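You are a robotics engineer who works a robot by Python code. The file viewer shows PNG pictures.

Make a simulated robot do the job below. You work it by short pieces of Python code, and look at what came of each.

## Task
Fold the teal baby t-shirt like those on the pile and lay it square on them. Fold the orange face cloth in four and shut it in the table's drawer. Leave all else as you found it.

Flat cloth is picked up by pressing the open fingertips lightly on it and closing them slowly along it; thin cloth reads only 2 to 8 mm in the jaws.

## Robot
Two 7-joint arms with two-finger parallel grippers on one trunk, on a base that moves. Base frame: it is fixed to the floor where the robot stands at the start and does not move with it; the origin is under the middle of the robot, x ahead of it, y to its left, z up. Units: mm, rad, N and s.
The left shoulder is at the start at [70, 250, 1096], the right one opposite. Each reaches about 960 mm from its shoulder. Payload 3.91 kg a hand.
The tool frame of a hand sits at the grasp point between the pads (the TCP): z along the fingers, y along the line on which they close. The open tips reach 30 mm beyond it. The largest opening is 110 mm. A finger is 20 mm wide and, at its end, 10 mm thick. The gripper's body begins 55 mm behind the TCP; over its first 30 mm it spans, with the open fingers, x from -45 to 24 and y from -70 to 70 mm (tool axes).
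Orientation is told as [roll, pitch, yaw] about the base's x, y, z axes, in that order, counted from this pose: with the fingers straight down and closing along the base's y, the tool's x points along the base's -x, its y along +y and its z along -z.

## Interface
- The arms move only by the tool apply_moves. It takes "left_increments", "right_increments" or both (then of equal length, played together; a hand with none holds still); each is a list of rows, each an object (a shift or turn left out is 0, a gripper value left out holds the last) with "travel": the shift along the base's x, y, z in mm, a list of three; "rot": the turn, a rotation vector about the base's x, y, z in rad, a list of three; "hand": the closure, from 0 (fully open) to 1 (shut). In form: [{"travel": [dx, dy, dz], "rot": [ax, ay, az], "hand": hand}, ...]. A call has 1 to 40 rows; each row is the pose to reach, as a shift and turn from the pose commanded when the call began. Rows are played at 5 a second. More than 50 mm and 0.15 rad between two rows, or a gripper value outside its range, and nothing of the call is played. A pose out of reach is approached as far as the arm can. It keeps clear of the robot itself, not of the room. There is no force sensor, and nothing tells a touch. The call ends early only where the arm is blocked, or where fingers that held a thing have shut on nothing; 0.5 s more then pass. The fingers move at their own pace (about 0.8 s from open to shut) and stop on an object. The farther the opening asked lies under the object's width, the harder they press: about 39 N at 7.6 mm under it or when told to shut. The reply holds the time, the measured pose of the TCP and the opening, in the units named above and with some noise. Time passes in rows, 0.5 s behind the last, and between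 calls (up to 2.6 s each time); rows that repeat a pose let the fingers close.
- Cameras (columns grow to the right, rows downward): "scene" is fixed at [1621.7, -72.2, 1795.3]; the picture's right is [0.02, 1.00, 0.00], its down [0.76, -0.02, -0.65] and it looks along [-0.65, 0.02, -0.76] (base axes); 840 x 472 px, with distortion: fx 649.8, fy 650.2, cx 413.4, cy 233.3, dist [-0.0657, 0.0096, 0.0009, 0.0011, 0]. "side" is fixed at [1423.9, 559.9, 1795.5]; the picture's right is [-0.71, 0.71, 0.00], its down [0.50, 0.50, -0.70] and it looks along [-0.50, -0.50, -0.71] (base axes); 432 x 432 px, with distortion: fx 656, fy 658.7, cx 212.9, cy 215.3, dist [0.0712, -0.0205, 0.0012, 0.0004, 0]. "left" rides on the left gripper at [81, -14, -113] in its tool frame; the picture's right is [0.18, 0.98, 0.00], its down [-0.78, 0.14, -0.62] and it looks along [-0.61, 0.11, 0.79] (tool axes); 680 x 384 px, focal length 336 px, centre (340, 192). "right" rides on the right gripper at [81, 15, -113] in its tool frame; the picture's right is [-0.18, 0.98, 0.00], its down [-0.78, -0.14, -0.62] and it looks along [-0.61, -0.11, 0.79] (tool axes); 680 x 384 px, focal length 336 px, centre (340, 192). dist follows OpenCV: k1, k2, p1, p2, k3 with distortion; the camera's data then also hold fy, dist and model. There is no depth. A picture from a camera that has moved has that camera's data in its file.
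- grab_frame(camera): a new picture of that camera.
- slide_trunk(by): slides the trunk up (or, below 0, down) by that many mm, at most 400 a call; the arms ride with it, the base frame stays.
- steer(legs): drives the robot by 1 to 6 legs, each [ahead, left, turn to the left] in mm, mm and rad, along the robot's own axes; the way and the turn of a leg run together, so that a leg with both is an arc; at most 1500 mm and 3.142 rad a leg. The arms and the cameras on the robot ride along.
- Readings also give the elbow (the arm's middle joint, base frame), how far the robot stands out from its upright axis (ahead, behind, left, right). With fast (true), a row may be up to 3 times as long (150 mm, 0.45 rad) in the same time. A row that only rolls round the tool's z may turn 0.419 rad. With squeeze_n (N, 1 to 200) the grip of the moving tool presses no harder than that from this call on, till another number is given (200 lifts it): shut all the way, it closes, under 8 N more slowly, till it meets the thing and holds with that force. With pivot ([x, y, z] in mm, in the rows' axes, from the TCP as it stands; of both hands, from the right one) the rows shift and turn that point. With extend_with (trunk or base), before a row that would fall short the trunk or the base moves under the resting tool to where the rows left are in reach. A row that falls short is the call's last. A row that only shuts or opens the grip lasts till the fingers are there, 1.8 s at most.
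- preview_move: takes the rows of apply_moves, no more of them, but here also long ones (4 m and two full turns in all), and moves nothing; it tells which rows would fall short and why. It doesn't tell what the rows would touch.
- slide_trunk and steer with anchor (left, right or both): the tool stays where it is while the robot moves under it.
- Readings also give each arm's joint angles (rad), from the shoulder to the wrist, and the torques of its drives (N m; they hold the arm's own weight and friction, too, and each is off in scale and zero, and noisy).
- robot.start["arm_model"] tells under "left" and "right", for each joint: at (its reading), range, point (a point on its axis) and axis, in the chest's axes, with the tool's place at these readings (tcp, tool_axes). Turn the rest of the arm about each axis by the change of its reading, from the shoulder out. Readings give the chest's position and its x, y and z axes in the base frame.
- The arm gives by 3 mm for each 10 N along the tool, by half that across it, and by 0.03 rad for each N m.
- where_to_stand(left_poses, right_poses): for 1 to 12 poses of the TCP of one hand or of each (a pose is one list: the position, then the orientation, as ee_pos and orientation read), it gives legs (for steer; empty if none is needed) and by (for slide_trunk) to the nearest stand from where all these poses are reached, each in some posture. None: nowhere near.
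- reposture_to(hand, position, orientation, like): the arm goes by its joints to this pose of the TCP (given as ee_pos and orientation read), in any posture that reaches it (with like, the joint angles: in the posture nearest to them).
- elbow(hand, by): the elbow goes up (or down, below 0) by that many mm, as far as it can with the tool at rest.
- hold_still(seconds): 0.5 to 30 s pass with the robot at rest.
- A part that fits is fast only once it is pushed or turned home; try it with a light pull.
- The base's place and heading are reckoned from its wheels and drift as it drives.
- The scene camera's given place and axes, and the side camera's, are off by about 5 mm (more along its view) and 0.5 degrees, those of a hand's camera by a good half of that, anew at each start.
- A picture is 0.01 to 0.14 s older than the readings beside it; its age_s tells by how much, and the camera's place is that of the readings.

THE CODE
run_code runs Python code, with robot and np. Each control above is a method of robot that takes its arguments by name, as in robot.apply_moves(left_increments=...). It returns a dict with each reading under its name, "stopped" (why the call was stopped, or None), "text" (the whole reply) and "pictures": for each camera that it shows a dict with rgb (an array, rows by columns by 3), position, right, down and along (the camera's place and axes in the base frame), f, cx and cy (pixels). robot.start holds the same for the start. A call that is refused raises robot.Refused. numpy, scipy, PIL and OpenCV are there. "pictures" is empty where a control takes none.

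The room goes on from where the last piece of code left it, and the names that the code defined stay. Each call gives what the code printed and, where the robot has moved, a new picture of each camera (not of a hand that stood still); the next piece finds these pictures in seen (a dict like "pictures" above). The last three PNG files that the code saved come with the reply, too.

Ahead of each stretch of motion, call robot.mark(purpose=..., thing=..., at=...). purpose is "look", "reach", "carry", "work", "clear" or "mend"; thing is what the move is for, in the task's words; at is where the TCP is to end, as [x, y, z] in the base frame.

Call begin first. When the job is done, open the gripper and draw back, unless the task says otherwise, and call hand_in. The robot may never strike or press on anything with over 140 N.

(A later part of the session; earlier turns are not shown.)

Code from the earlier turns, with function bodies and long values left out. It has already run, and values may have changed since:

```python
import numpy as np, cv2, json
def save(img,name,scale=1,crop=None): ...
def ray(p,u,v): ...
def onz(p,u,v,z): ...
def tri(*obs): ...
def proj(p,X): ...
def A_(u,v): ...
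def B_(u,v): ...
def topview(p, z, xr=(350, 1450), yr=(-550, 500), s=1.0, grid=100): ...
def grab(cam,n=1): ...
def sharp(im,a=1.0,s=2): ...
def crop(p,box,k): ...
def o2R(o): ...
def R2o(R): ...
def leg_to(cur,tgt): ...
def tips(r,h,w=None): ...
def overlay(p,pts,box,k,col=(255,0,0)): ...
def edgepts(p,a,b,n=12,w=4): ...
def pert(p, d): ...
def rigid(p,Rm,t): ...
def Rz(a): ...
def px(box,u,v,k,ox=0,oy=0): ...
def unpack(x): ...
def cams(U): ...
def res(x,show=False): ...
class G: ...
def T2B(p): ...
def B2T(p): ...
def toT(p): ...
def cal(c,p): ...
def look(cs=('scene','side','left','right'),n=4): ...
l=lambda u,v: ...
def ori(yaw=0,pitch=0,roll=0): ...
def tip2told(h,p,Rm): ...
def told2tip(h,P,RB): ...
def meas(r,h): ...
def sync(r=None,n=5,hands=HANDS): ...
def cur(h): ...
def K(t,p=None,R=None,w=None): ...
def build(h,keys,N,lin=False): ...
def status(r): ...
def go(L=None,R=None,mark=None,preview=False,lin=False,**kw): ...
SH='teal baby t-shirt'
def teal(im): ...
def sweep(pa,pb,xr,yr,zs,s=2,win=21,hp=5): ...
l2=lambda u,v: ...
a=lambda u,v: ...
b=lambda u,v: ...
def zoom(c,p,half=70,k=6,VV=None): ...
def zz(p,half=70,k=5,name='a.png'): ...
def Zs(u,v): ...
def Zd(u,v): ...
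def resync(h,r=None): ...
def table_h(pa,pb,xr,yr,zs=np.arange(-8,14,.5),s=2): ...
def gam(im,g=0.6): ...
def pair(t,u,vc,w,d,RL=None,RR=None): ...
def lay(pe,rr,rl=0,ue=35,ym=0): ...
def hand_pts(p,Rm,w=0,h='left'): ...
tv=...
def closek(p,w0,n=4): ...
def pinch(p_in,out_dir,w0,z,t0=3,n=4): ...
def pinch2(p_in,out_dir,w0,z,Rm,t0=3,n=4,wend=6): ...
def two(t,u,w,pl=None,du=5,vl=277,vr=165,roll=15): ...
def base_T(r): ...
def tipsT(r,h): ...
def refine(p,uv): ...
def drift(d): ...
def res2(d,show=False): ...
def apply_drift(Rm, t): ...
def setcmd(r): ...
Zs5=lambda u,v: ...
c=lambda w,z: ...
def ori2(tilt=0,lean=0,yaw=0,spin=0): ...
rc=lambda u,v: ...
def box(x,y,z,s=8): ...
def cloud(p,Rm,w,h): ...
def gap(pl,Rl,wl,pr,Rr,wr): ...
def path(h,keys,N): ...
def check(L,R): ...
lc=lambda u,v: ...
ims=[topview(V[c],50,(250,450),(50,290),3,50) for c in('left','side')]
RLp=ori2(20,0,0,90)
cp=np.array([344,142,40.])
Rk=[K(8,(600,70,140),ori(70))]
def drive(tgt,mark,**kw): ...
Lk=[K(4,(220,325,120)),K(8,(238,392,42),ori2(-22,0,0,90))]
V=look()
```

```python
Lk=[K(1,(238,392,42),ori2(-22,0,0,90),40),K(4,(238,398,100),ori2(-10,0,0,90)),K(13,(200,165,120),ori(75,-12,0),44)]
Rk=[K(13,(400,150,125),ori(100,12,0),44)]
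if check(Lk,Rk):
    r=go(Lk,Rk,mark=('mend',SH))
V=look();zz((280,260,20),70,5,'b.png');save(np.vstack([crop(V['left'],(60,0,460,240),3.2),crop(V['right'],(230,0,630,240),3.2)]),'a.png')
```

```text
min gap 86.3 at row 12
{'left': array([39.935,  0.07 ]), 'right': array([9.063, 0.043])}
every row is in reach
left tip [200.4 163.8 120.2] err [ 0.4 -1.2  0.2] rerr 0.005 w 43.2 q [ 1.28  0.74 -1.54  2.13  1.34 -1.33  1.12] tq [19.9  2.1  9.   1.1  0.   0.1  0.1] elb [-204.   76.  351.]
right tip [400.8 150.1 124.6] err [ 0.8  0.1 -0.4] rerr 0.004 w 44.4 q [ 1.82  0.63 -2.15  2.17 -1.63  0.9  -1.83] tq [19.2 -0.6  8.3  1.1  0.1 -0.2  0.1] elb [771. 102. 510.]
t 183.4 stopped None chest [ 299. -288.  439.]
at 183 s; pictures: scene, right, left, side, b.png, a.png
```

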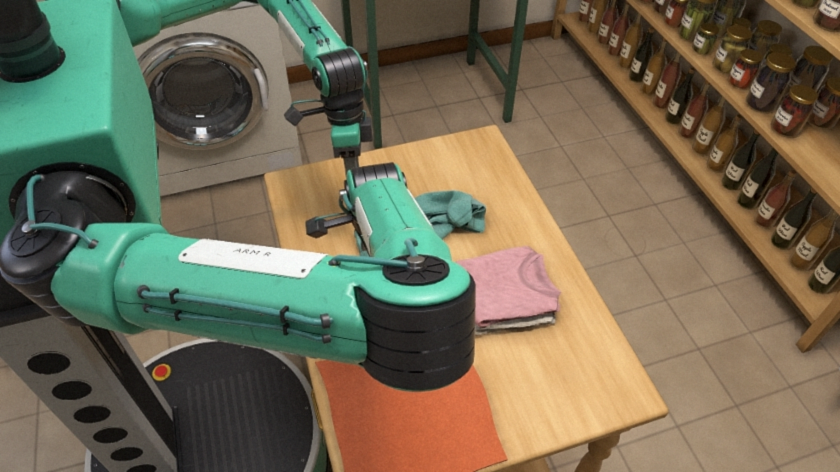

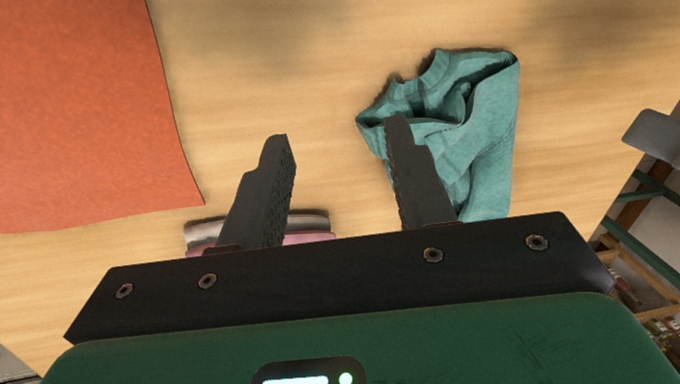

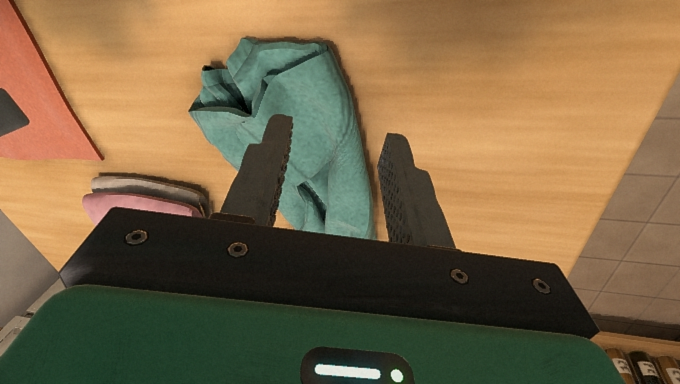

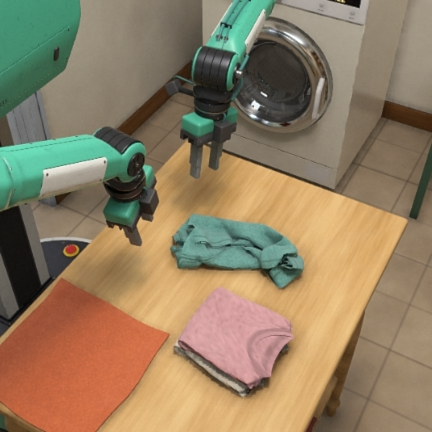

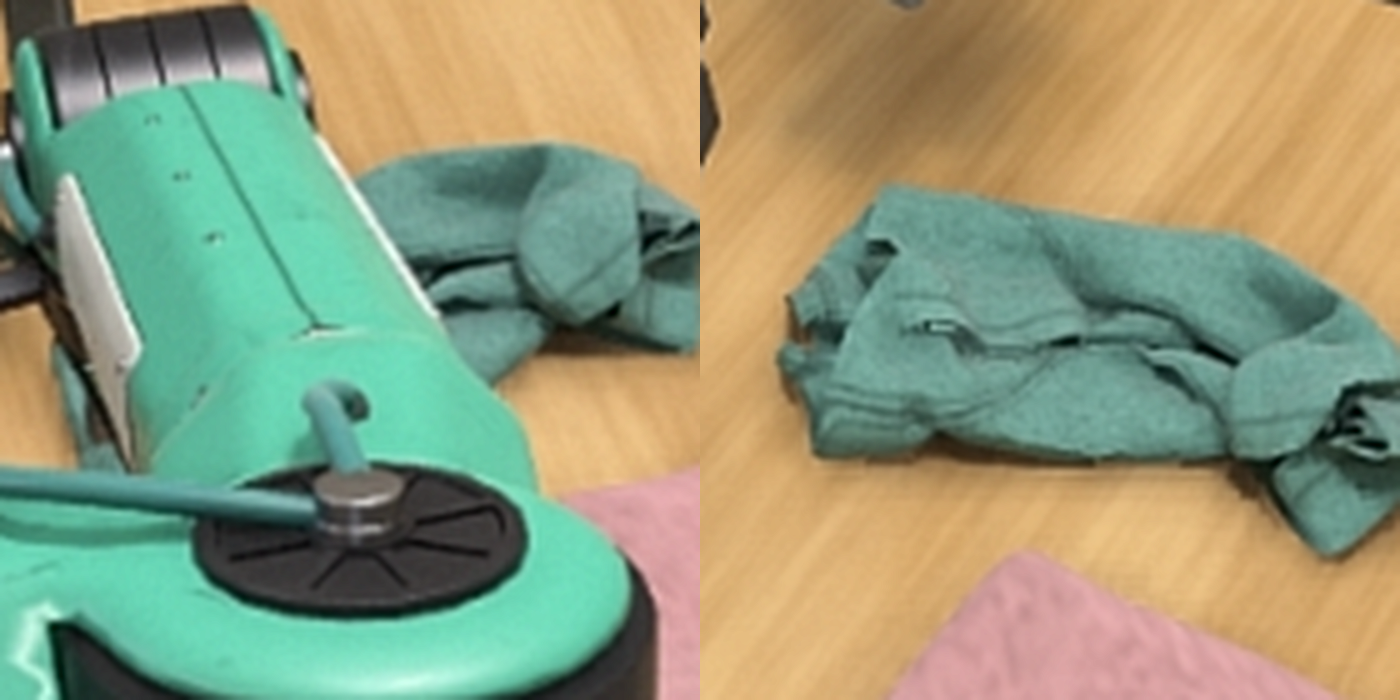

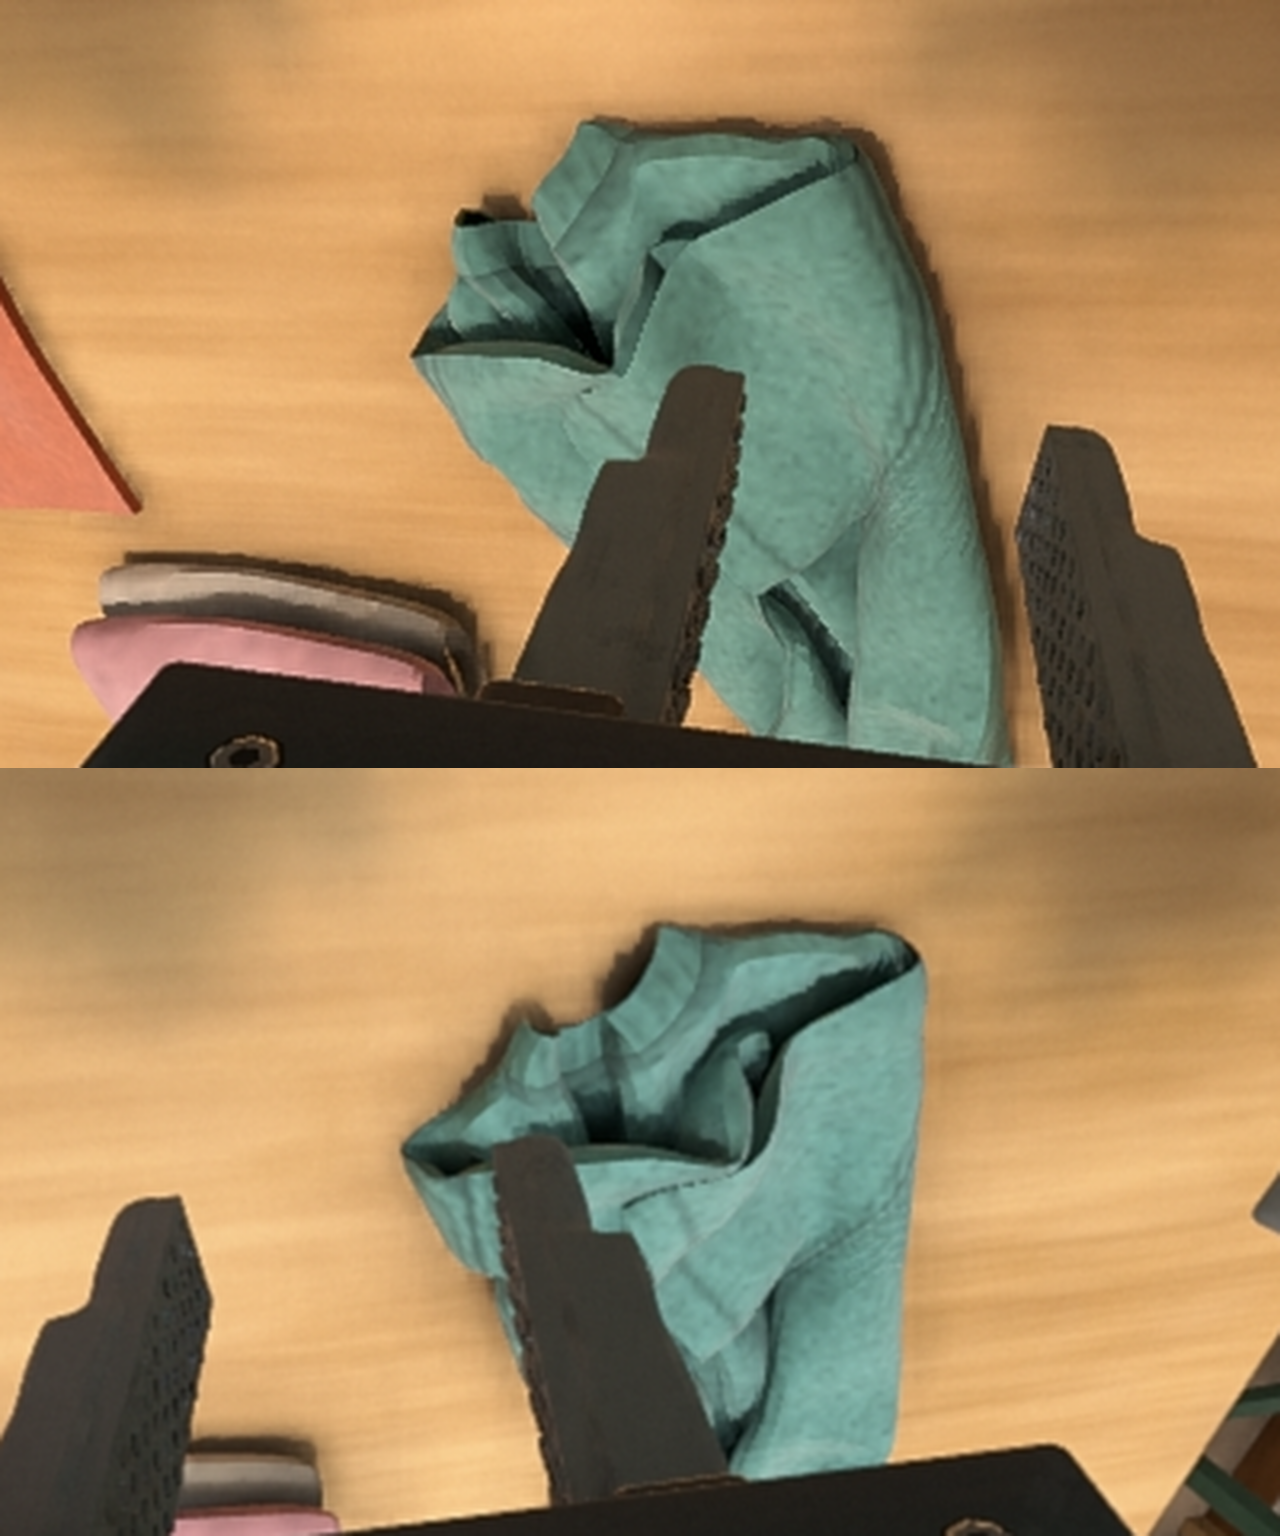

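```python
lc=lambda u,v:(V['left'],*px((60,0),u,v,3.2));rc=lambda u,v:(V['right'],*px((230,0),u,v,3.2,0,768))
for n,o in dict(neck1=(lc(585,122),rc(660,925),Zd(787,297)),neck2=(lc(457,215),rc(525,1022),Zd(780,348)),shL=(lc(862,158),rc(922,960),Zd(885,187)),shR=(lc(412,355),rc(402,1150)),cuffTop=(lc(565,420),rc(622,1208),Zd(922,325)),cuffUA=(lc(762,595),rc(702,1358),Zd(1078,338)),kink=(lc(662,268),rc(785,1048)),rbend=(lc(612,368),rc(745,1158))).items(): print(n,tri(*o))
ims=[topview(V[c],35,(200,400),(130,330),3.3,50) for c in('left','right')]
save(np.hstack(ims),'a.png');save(gam(sharp(crop(V['side'],(165,205,265,280),12),.8,8),.8),'b.png')
```

```text
neck1 (array([297.4, 142.9,   7.2]), [0.8, 1.3, 0.9])
neck2 (array([332.3, 161. ,  17.8]), [1.0, 2.5, 2.2])
shL (array([228.9, 150.9,  16.2]), [2.0, 2.9, 1.7])
shR (array([363. , 197.9,  11.6]), [2.6, 2.6])
cuffTop (array([306.8, 209. ,  33. ]), [2.1, 2.6, 4.3])
cuffUA (array([269.3, 266.6,  24.6]), [2.3, 1.0, 2.6])
kink (array([272.8, 167.7,  32.4]), [0.4, 0.4])
rbend (array([285. , 188.2,  45. ]), [0.9, 0.9])
at 183 s; pictures: a.png, b.png
```

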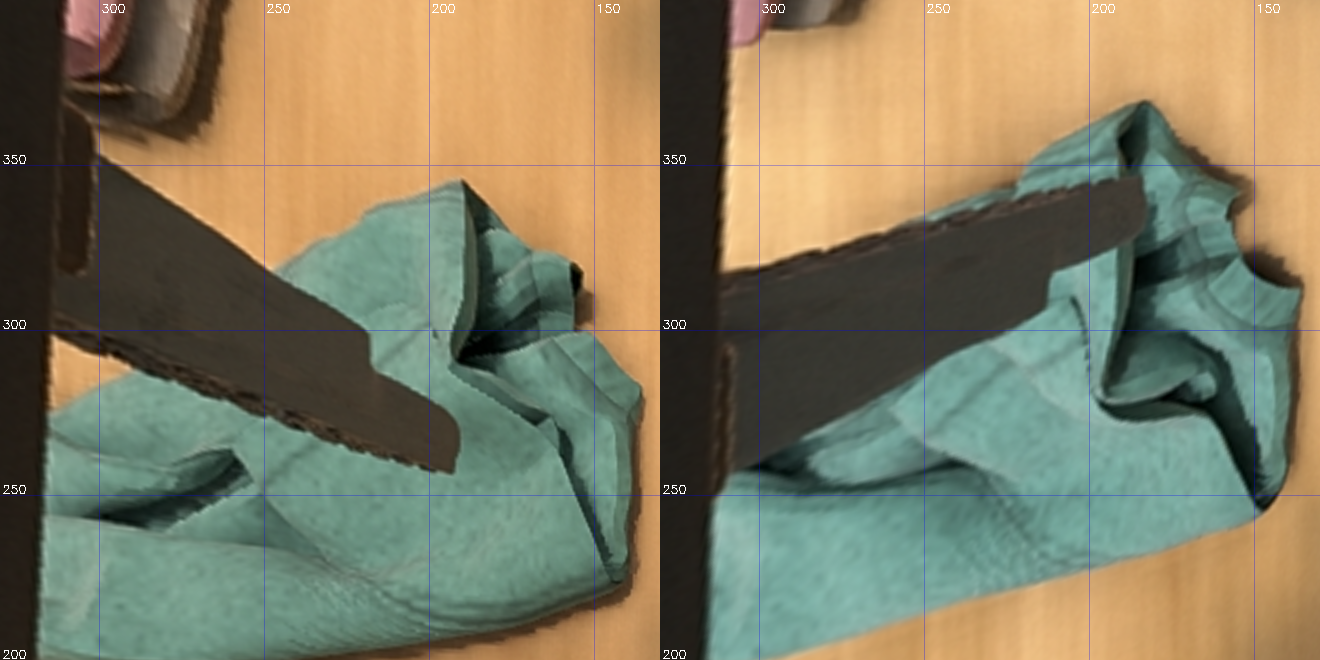

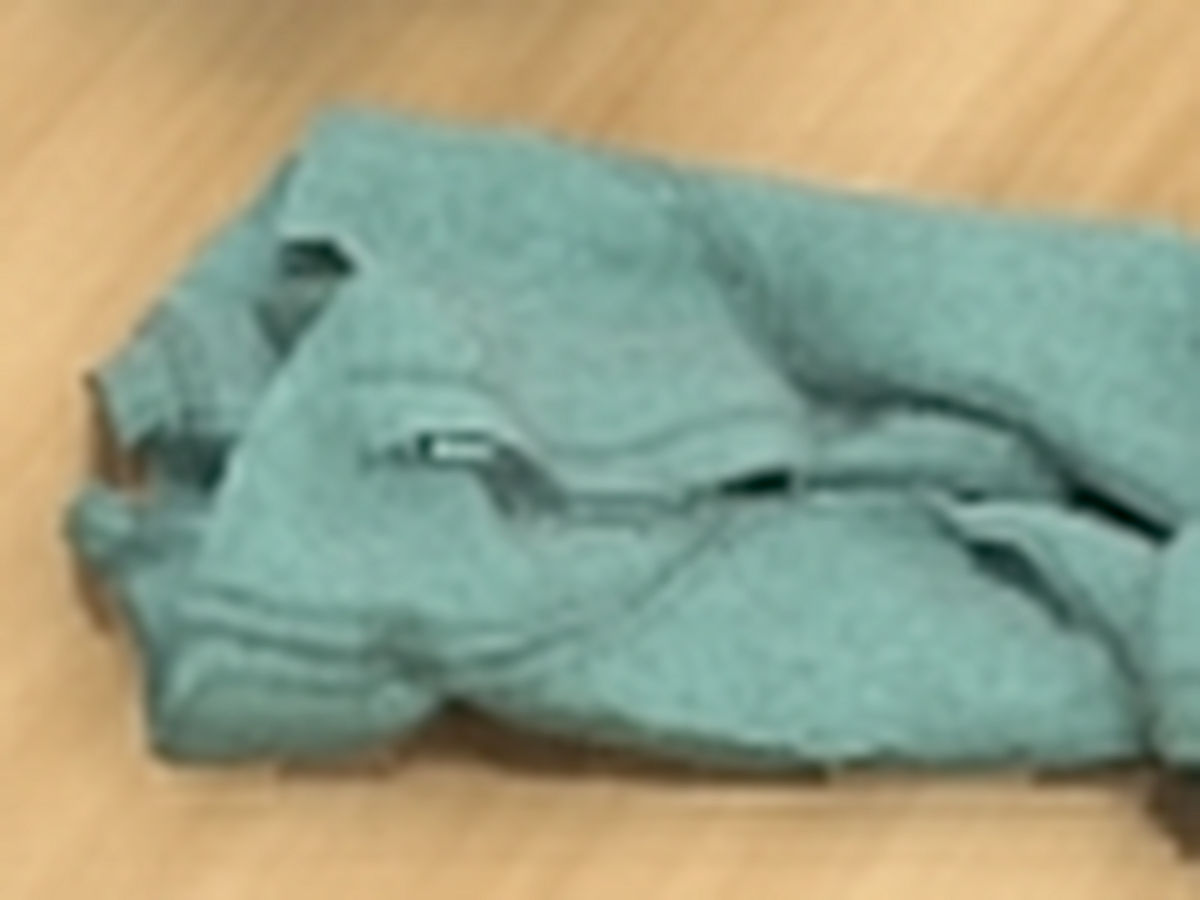

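```python
V=look()
print(V.keys())
```

```text
dict_keys(['scene', 'side', 'left', 'right'])
at 183 s; pictures: none, as the robot has not moved
```

```python
save(np.vstack([V['left']['rgb'],V['right']['rgb']]),'a.png')
zz((280,260,10),half=90,k=4,name='b.png')
tv(('scene','side'),z=12,xr=(100,560),yr=(40,500),s=1.6,name='c.png')
```

```text
at 183 s; pictures: a.png, b.png, c.png
```

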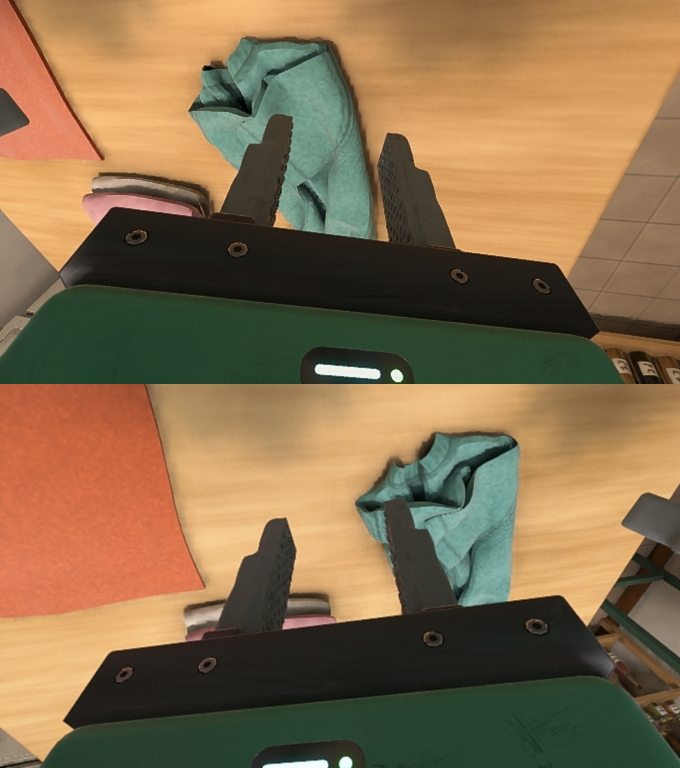

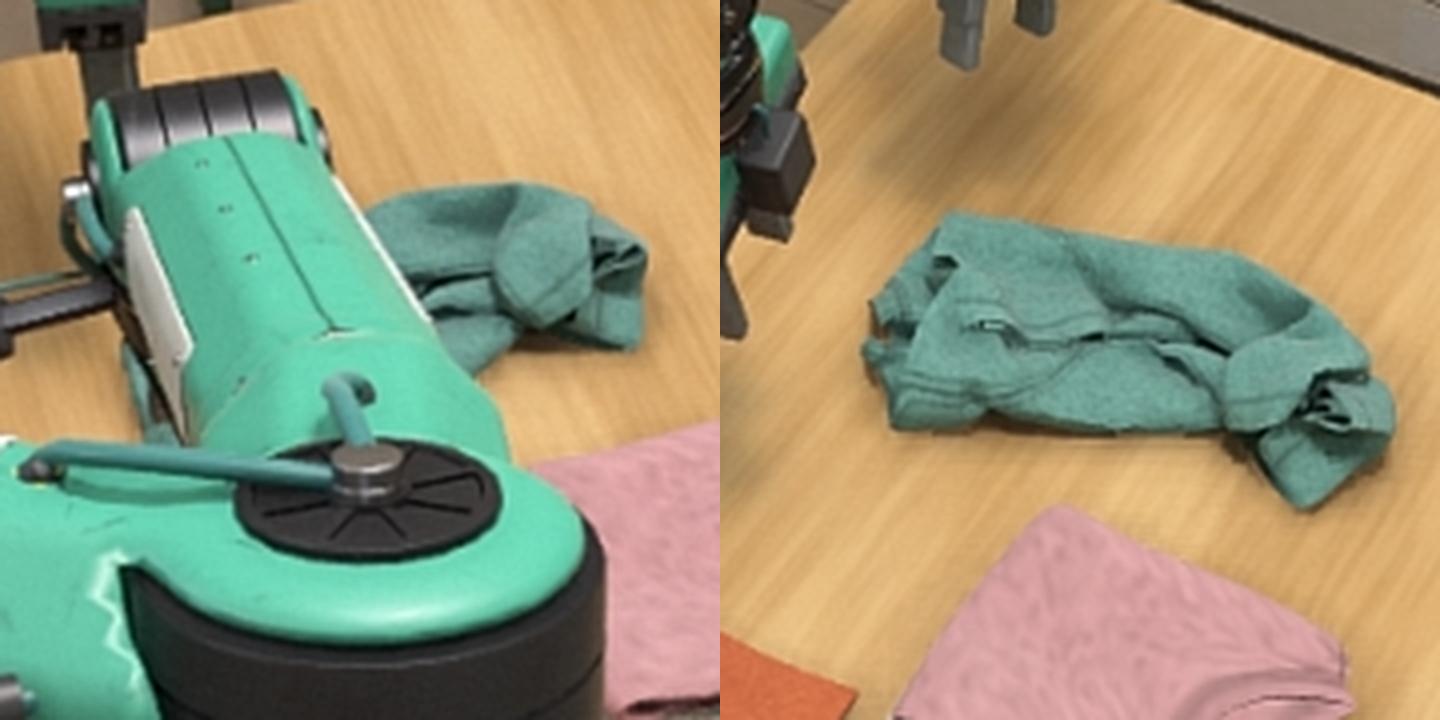

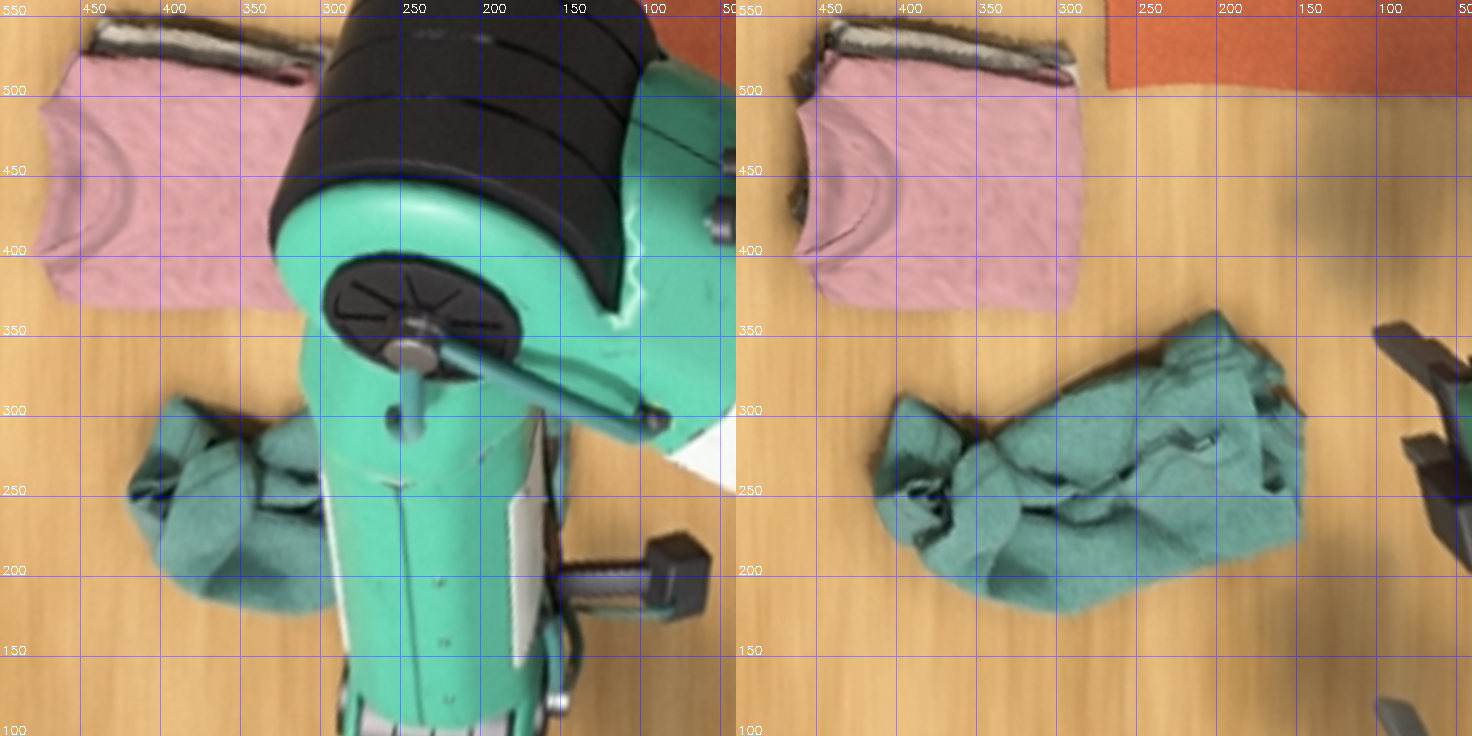

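View /tmp

```text
4.0K	/tmp
```

```python
bl=(175,20,395,240);br=(335,30,555,250)
save(np.hstack([sharp(crop(V['left'],bl,3.5),.6,3),sharp(crop(V['right'],br,3.5),.6,3)]),'a.png')
save(zoom('side',(290,200,15),45,12),'b.png');print(G.box)
```

```text
{'scene': (324, 145, 4), 'side': (152, 196, 12)}
at 183 s; pictures: a.png, b.png
```

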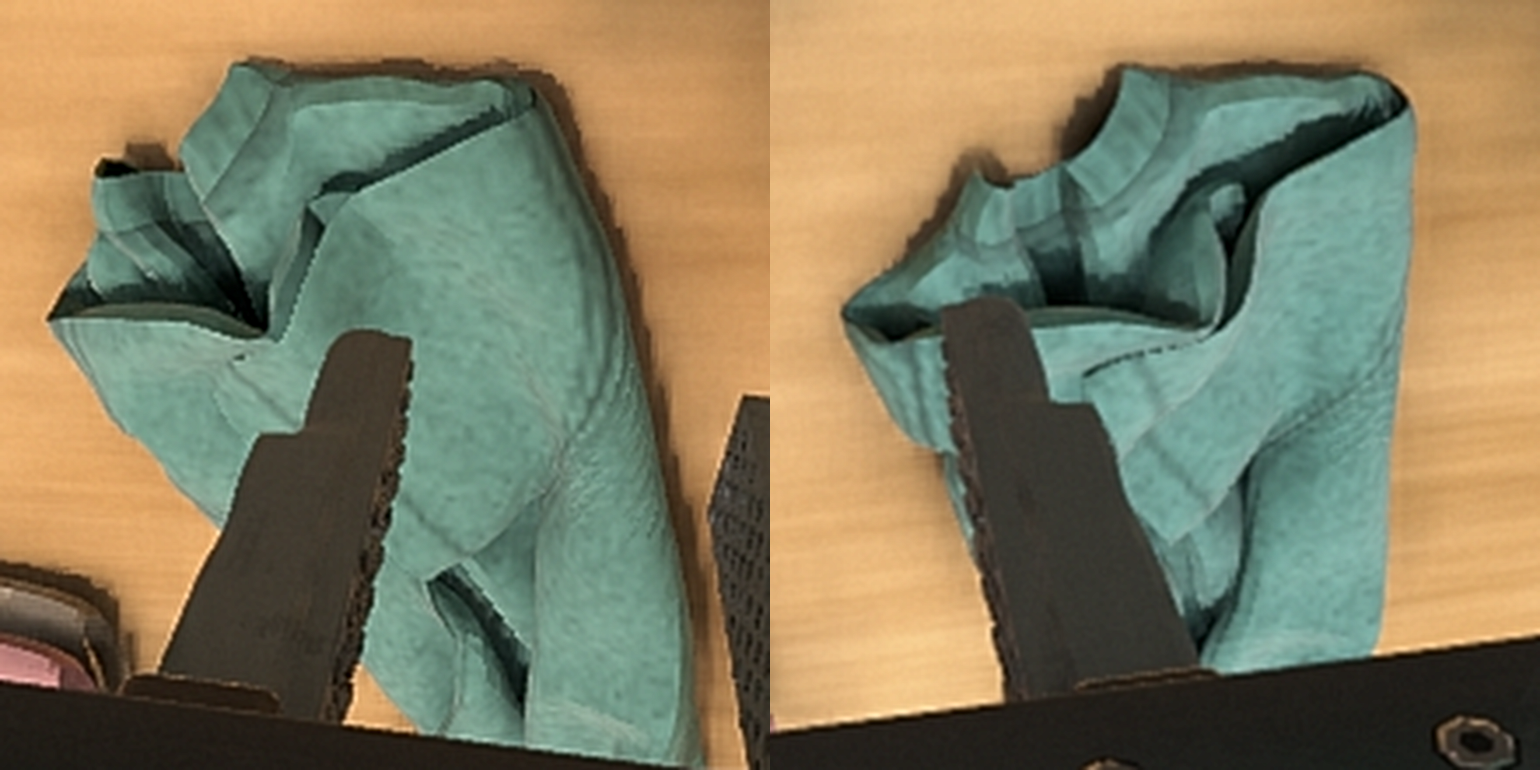

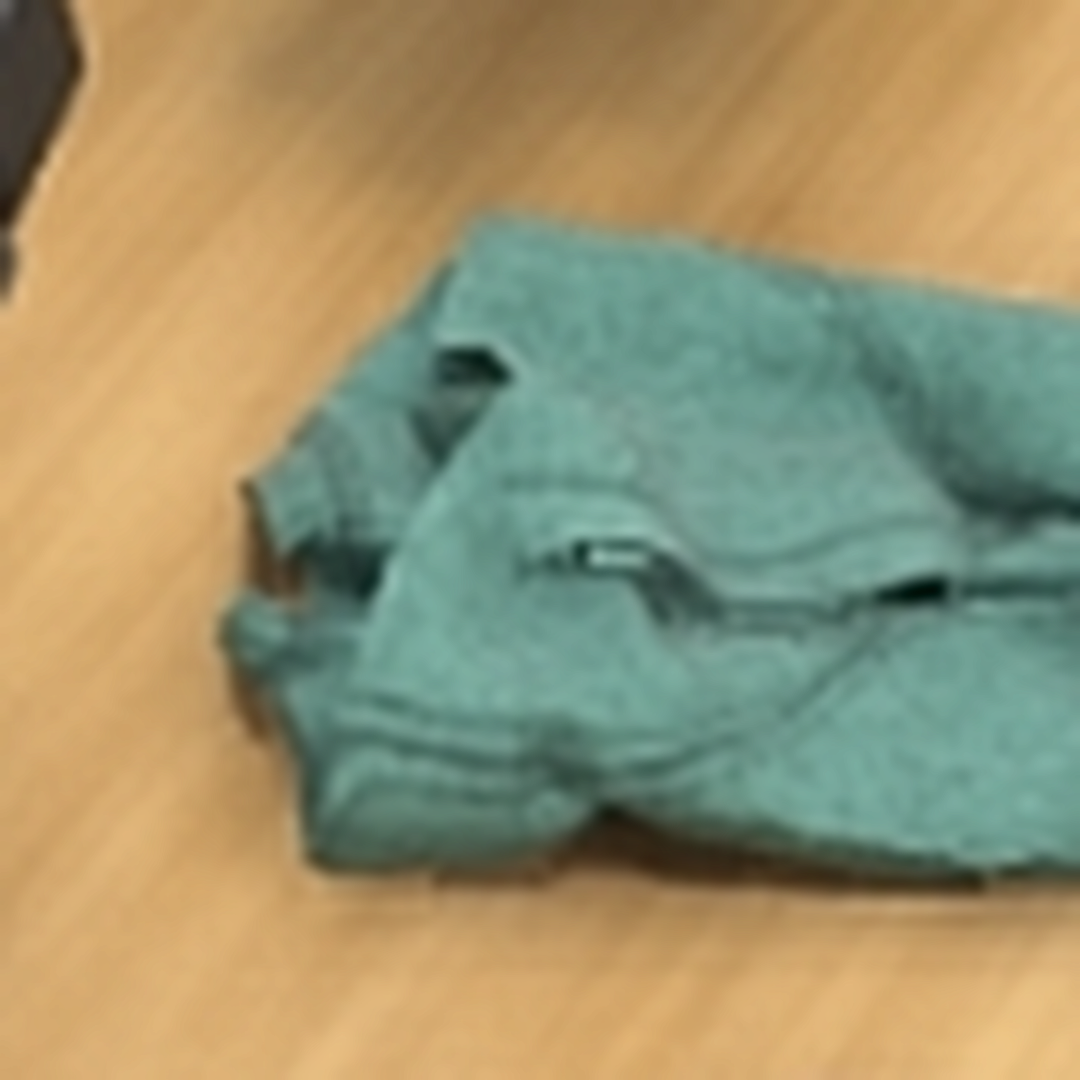

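```python
Lp=lambda u,v:(V['left'],*px(bl,u,v,3.5));Rp=lambda u,v:(V['right'],*px(br,u,v,3.5,770))
Sp=lambda u,v:(V['side'],*px((152,196),u,v,12))
print(tri(Lp(462,560),Rp(1176,541),Sp(962,570)))
print(tri(Lp(428,580),Sp(880,598)))
print(tri(Lp(236,360),Rp(1085,376),Sp(530,560)))
print(tri(Lp(562,450),Rp(1262,450),Sp(870,370)))
L=[K(6,(283,243,75),ori(120,-8,0),36)]
R=[K(6,(440,150,125),ori(100,14,0))]
if check(L,R): go(L,R,mark=('mend',SH,'left'))
V=look()
save(np.vstack([V['left']['rgb'],V['right']['rgb']]),'a.png')
```

```text
(array([263.3, 266.8,  20.1]), [4.0, 4.9, 2.7])
(array([272.4, 261.3,  24.3]), [7.4, 7.4])
(array([305.5, 205.3,  29.2]), [3.1, 3.6, 1.3])
(array([236.4, 235. ,  20.1]), [8.5, 12.5, 7.0])
min gap 48.4 at row 6
{'left': array([29.715,  0.131]), 'right': array([9.8  , 0.006])}
every row is in reach
left tip [284.  242.8  75. ] err [ 1.  -0.2 -0. ] rerr 0.004 w 37.3 q [ 1.22  0.43 -1.52  1.74  1.28 -1.4   1.84] tq [24.1  1.2  8.6  2.4  0.1  0.2  0.1] elb [-98. 129. 314.]
right tip [441.  149.7 124.8] err [ 1.  -0.3 -0.2] rerr 0.005 w 44.4 q [ 1.82  0.77 -2.17  2.2  -1.62  0.88 -1.94] tq [17.5 -2.2  8.2  1.1  0.1 -0.1  0. ] elb [816.  69. 503.]
t 185.5 stopped None chest [ 300. -288.  439.]
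at 186 s; pictures: scene, right, left, side, a.png
```

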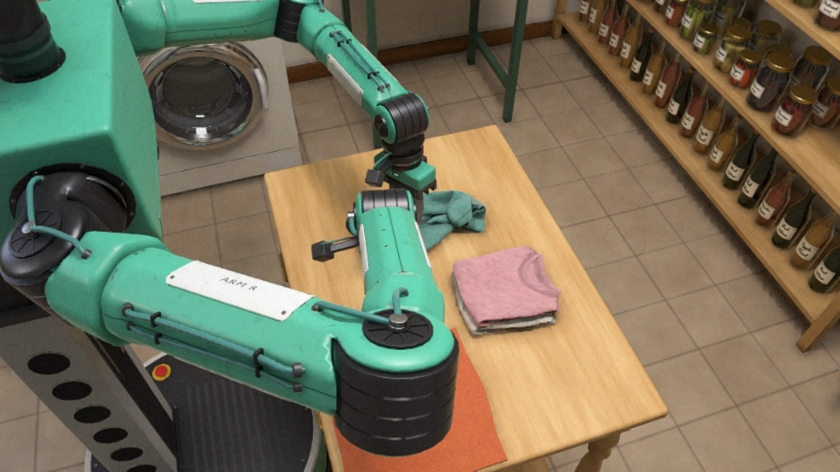

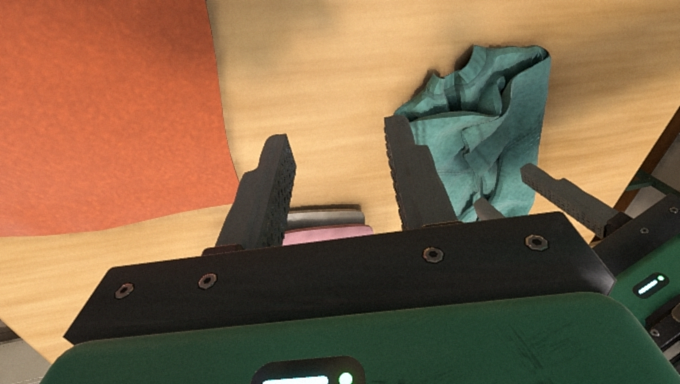

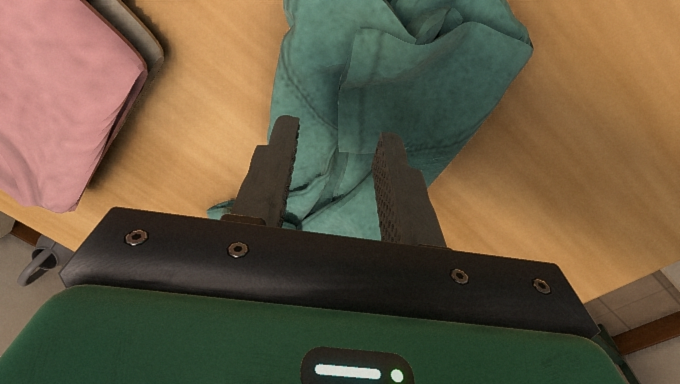

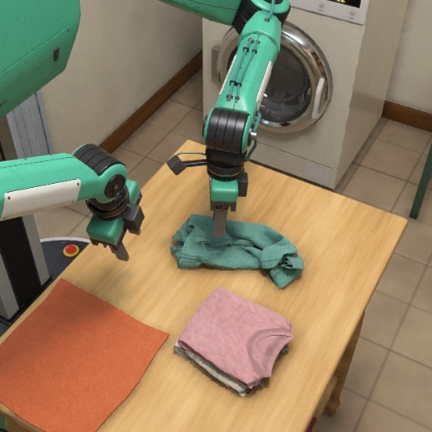

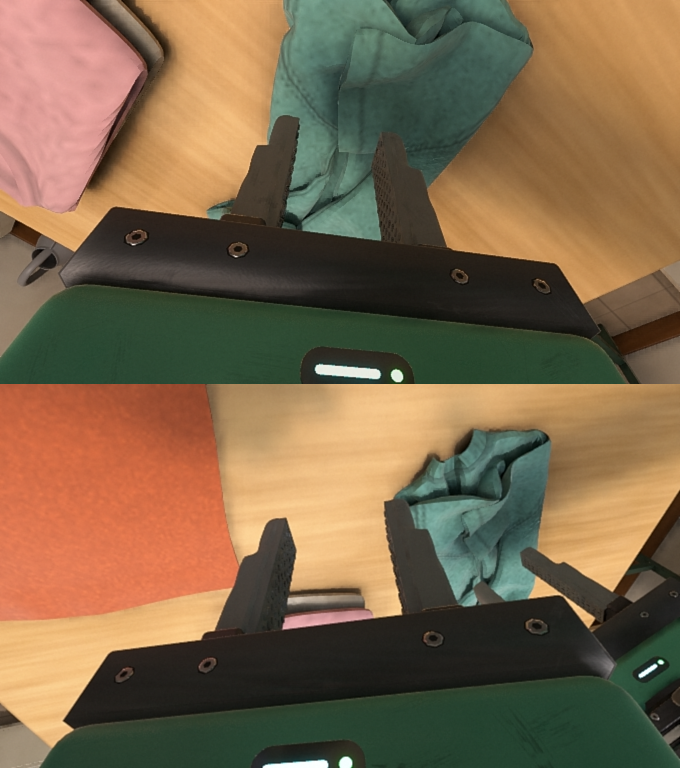

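```python
bl=(260,0,460,220);br=(390,40,560,230)
a=gam(sharp(crop(V['left'],bl,4),.6,3),0.7);b=gam(sharp(crop(V['right'],br,4),.6,3),0.7)
b=np.vstack([b,np.zeros((a.shape[0]-b.shape[0],b.shape[1],3),np.uint8)])
save(np.hstack([a,b]),'a.png')
```

```text
at 186 s; pictures: a.png
```

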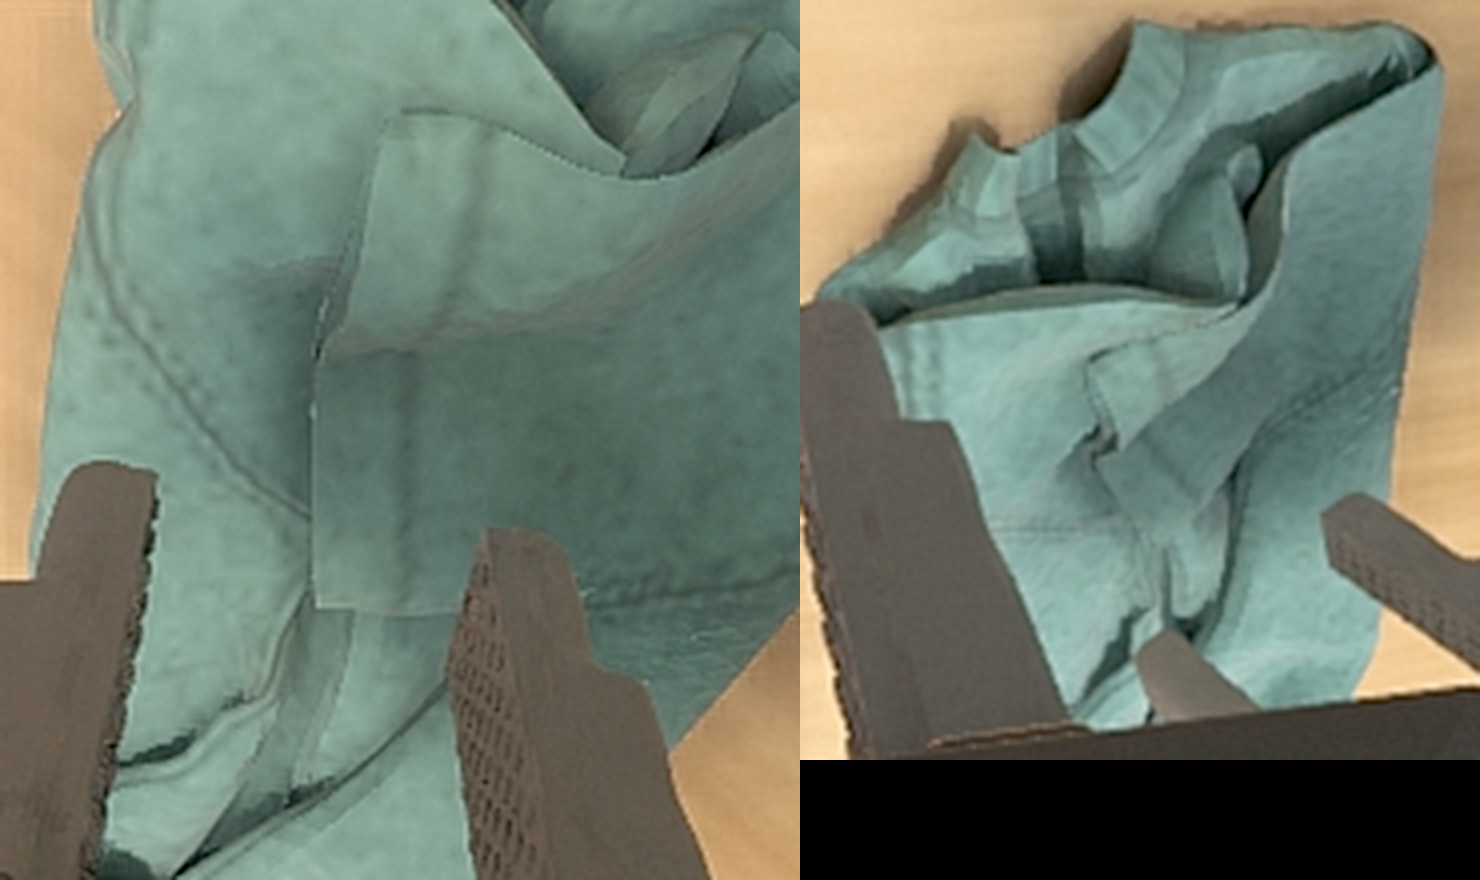

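```python
Lp=lambda u,v:(V['left'],*px(bl,u,v,4));Rp=lambda u,v:(V['right'],*px(br,u,v,4,800))
for n,a,b in [('top',(393,120),(1090,362)),('arch',(340,345),(1120,452)),('arch low',(316,360),(1098,462)),('under',(316,606),(1165,545)),('seam',(305,515),(1125,528)),('bend',(625,165),(1235,305)),('kink',(790,110),(1290,155)),('seamend',(245,695),(1148,605))]:
    print(n,tri(Lp(*a),Rp(*b)))
```

```text
top (array([308.4, 205.7,  34.2]), [0.9, 0.9])
arch (array([294.2, 231.4,  33.1]), [0.4, 0.4])
arch low (array([294.9, 237.2,  27.4]), [0.7, 0.7])
under (array([268.4, 266.9,  26.5]), [0.2, 0.2])
seam (array([280.8, 257.9,  26.2]), [1.9, 1.9])
bend (array([285. , 189.7,  45.2]), [1.4, 1.4])
kink (array([268.9, 169.3,  26.3]), [1.8, 1.8])
seamend (array([265.4, 289.2,  23.6]), [0.0, 0.0])
at 186 s; pictures: none, as the robot has not moved
```

```python
L=pinch2((295,239),(-0.84,-0.55),30,23.5,ori(123,-4,0),t0=4)
if check(L,None): go(L,None,mark=('mend',SH,'left'))
V=look(('left','right','side'))
save(np.hstack([gam(crop(V['left'],(240,0,480,220),3.2),0.7),gam(crop(V['right'],(380,20,600,240),3.2),0.7)]),'a.png')
```

```text
min gap 38.0 at row 8
{'left': array([18.148,  0.022])}
every row is in reach
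left tip [293.7 237.6  23.7] err [ 0.3 -0.3  0.2] rerr 0.005 w 2.3 q [ 1.18  0.36 -1.59  1.66  1.21 -1.39  1.91] tq [24.3  0.5  8.8  2.   0.1  0.1  0.2] elb [-72. 130. 293.]
right tip [441.  149.7 124.8] err [ 1.  -0.3 -0.2] rerr 0.005 w 44.4 q [ 1.82  0.77 -2.17  2.2  -1.62  0.88 -1.94] tq [17.9 -1.6  8.   1.3  0.1 -0.3  0. ] elb [816.  69. 503.]
t 187.8 stopped None chest [ 300. -288.  438.]
at 188 s; pictures: scene, left, side, a.png
```

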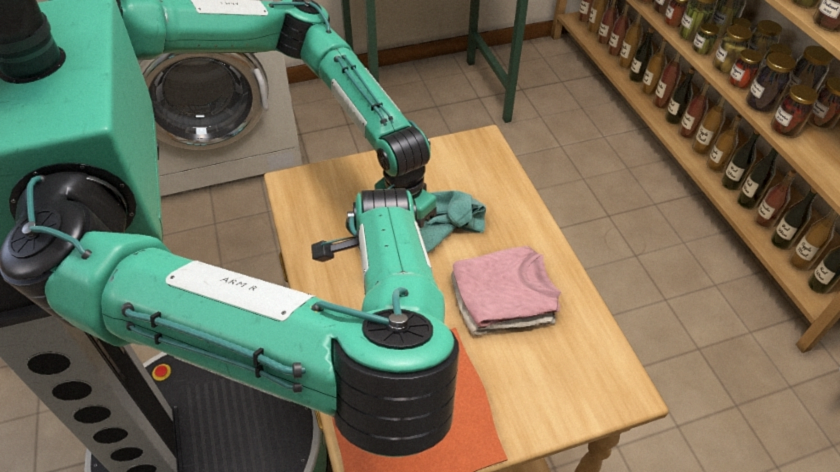

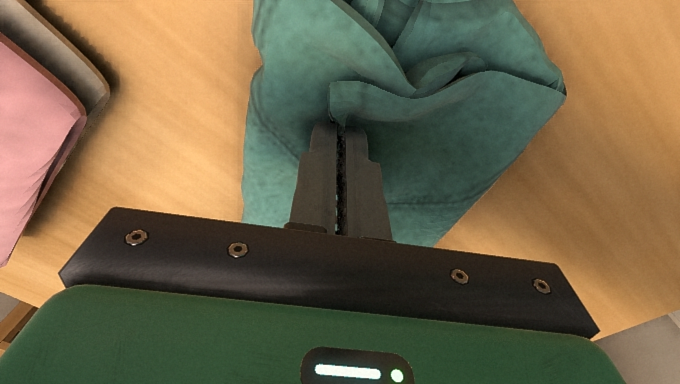

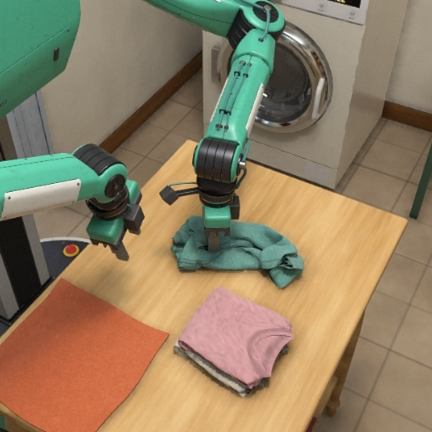

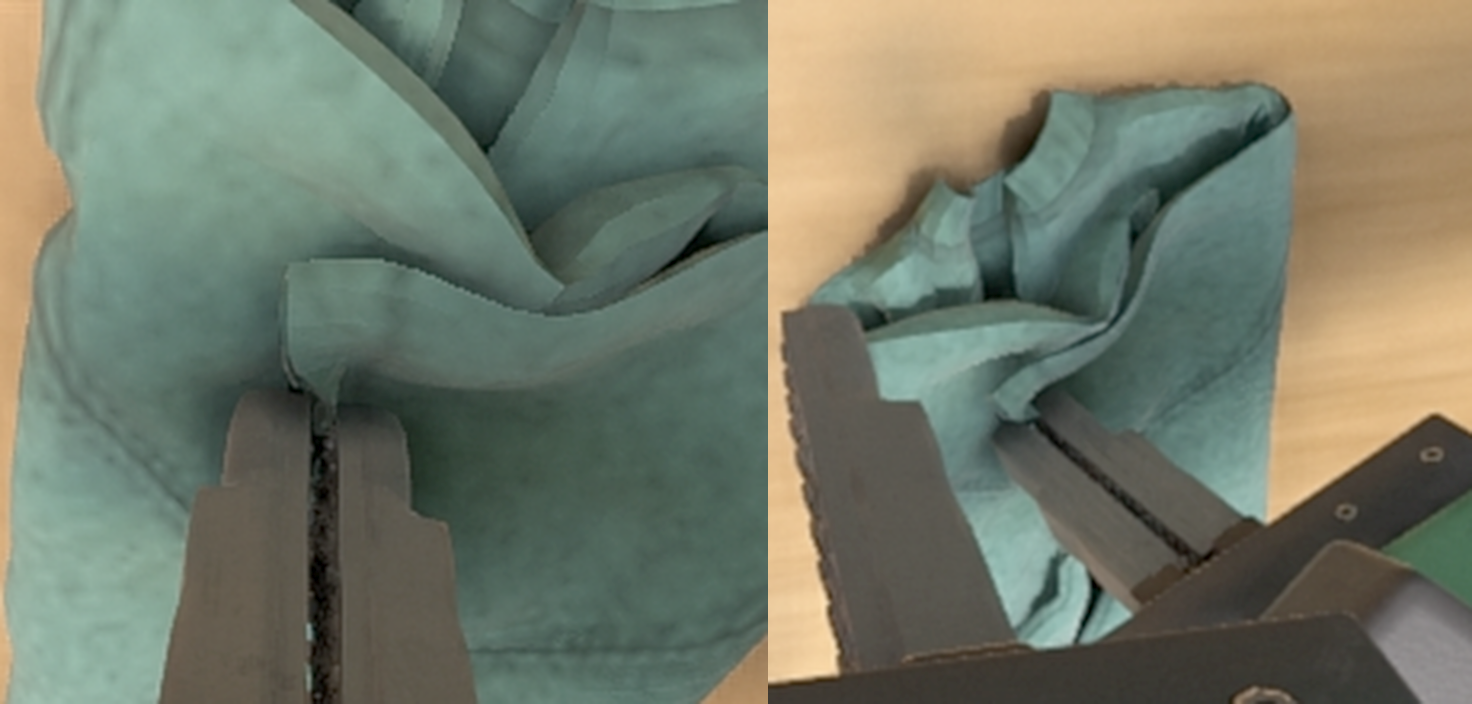

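```python
L=[K(3,(275,230,75)),K(6,(212,208,108)),K(9,(145,186,80)),K(12,(108,174,32),ori(88,-8,0))]
R=[K(5,(440,150,125)),K(12,(352,205,105),ori(100,14,0),36)]
if check(L,R): go(L,R,mark=('mend',SH,'left'))
V=look()
save(np.vstack([V['left']['rgb'],V['right']['rgb']]),'a.png')
zz((260,260,10),half=90,k=4,name='b.png')
```

```text
min gap 37.0 at row 1
{'left': array([28.086,  0.051]), 'right': array([22.492,  0.   ])}
every row is in reach
left tip [108.6 173.9  32.5] err [ 0.6 -0.1  0.5] rerr 0.004 w 2.1 q [ 1.17  0.89 -1.62  2.04  1.23 -1.24  1.16] tq [18.1  3.1  8.   1.8  0.2  0.1  0.2] elb [-249.   23.  333.]
right tip [352.8 205.3 104.8] err [ 0.8  0.3 -0.2] rerr 0.004 w 35.2 q [ 1.74  0.5  -2.1   1.96 -1.56  0.86 -1.92] tq [21.8  0.4  9.   1.1  0.  -0.2  0. ] elb [728. 132. 488.]
t 191.5 stopped None chest [ 299. -288.  439.]
at 191 s; pictures: scene, right, left, side, a.png, b.png
```

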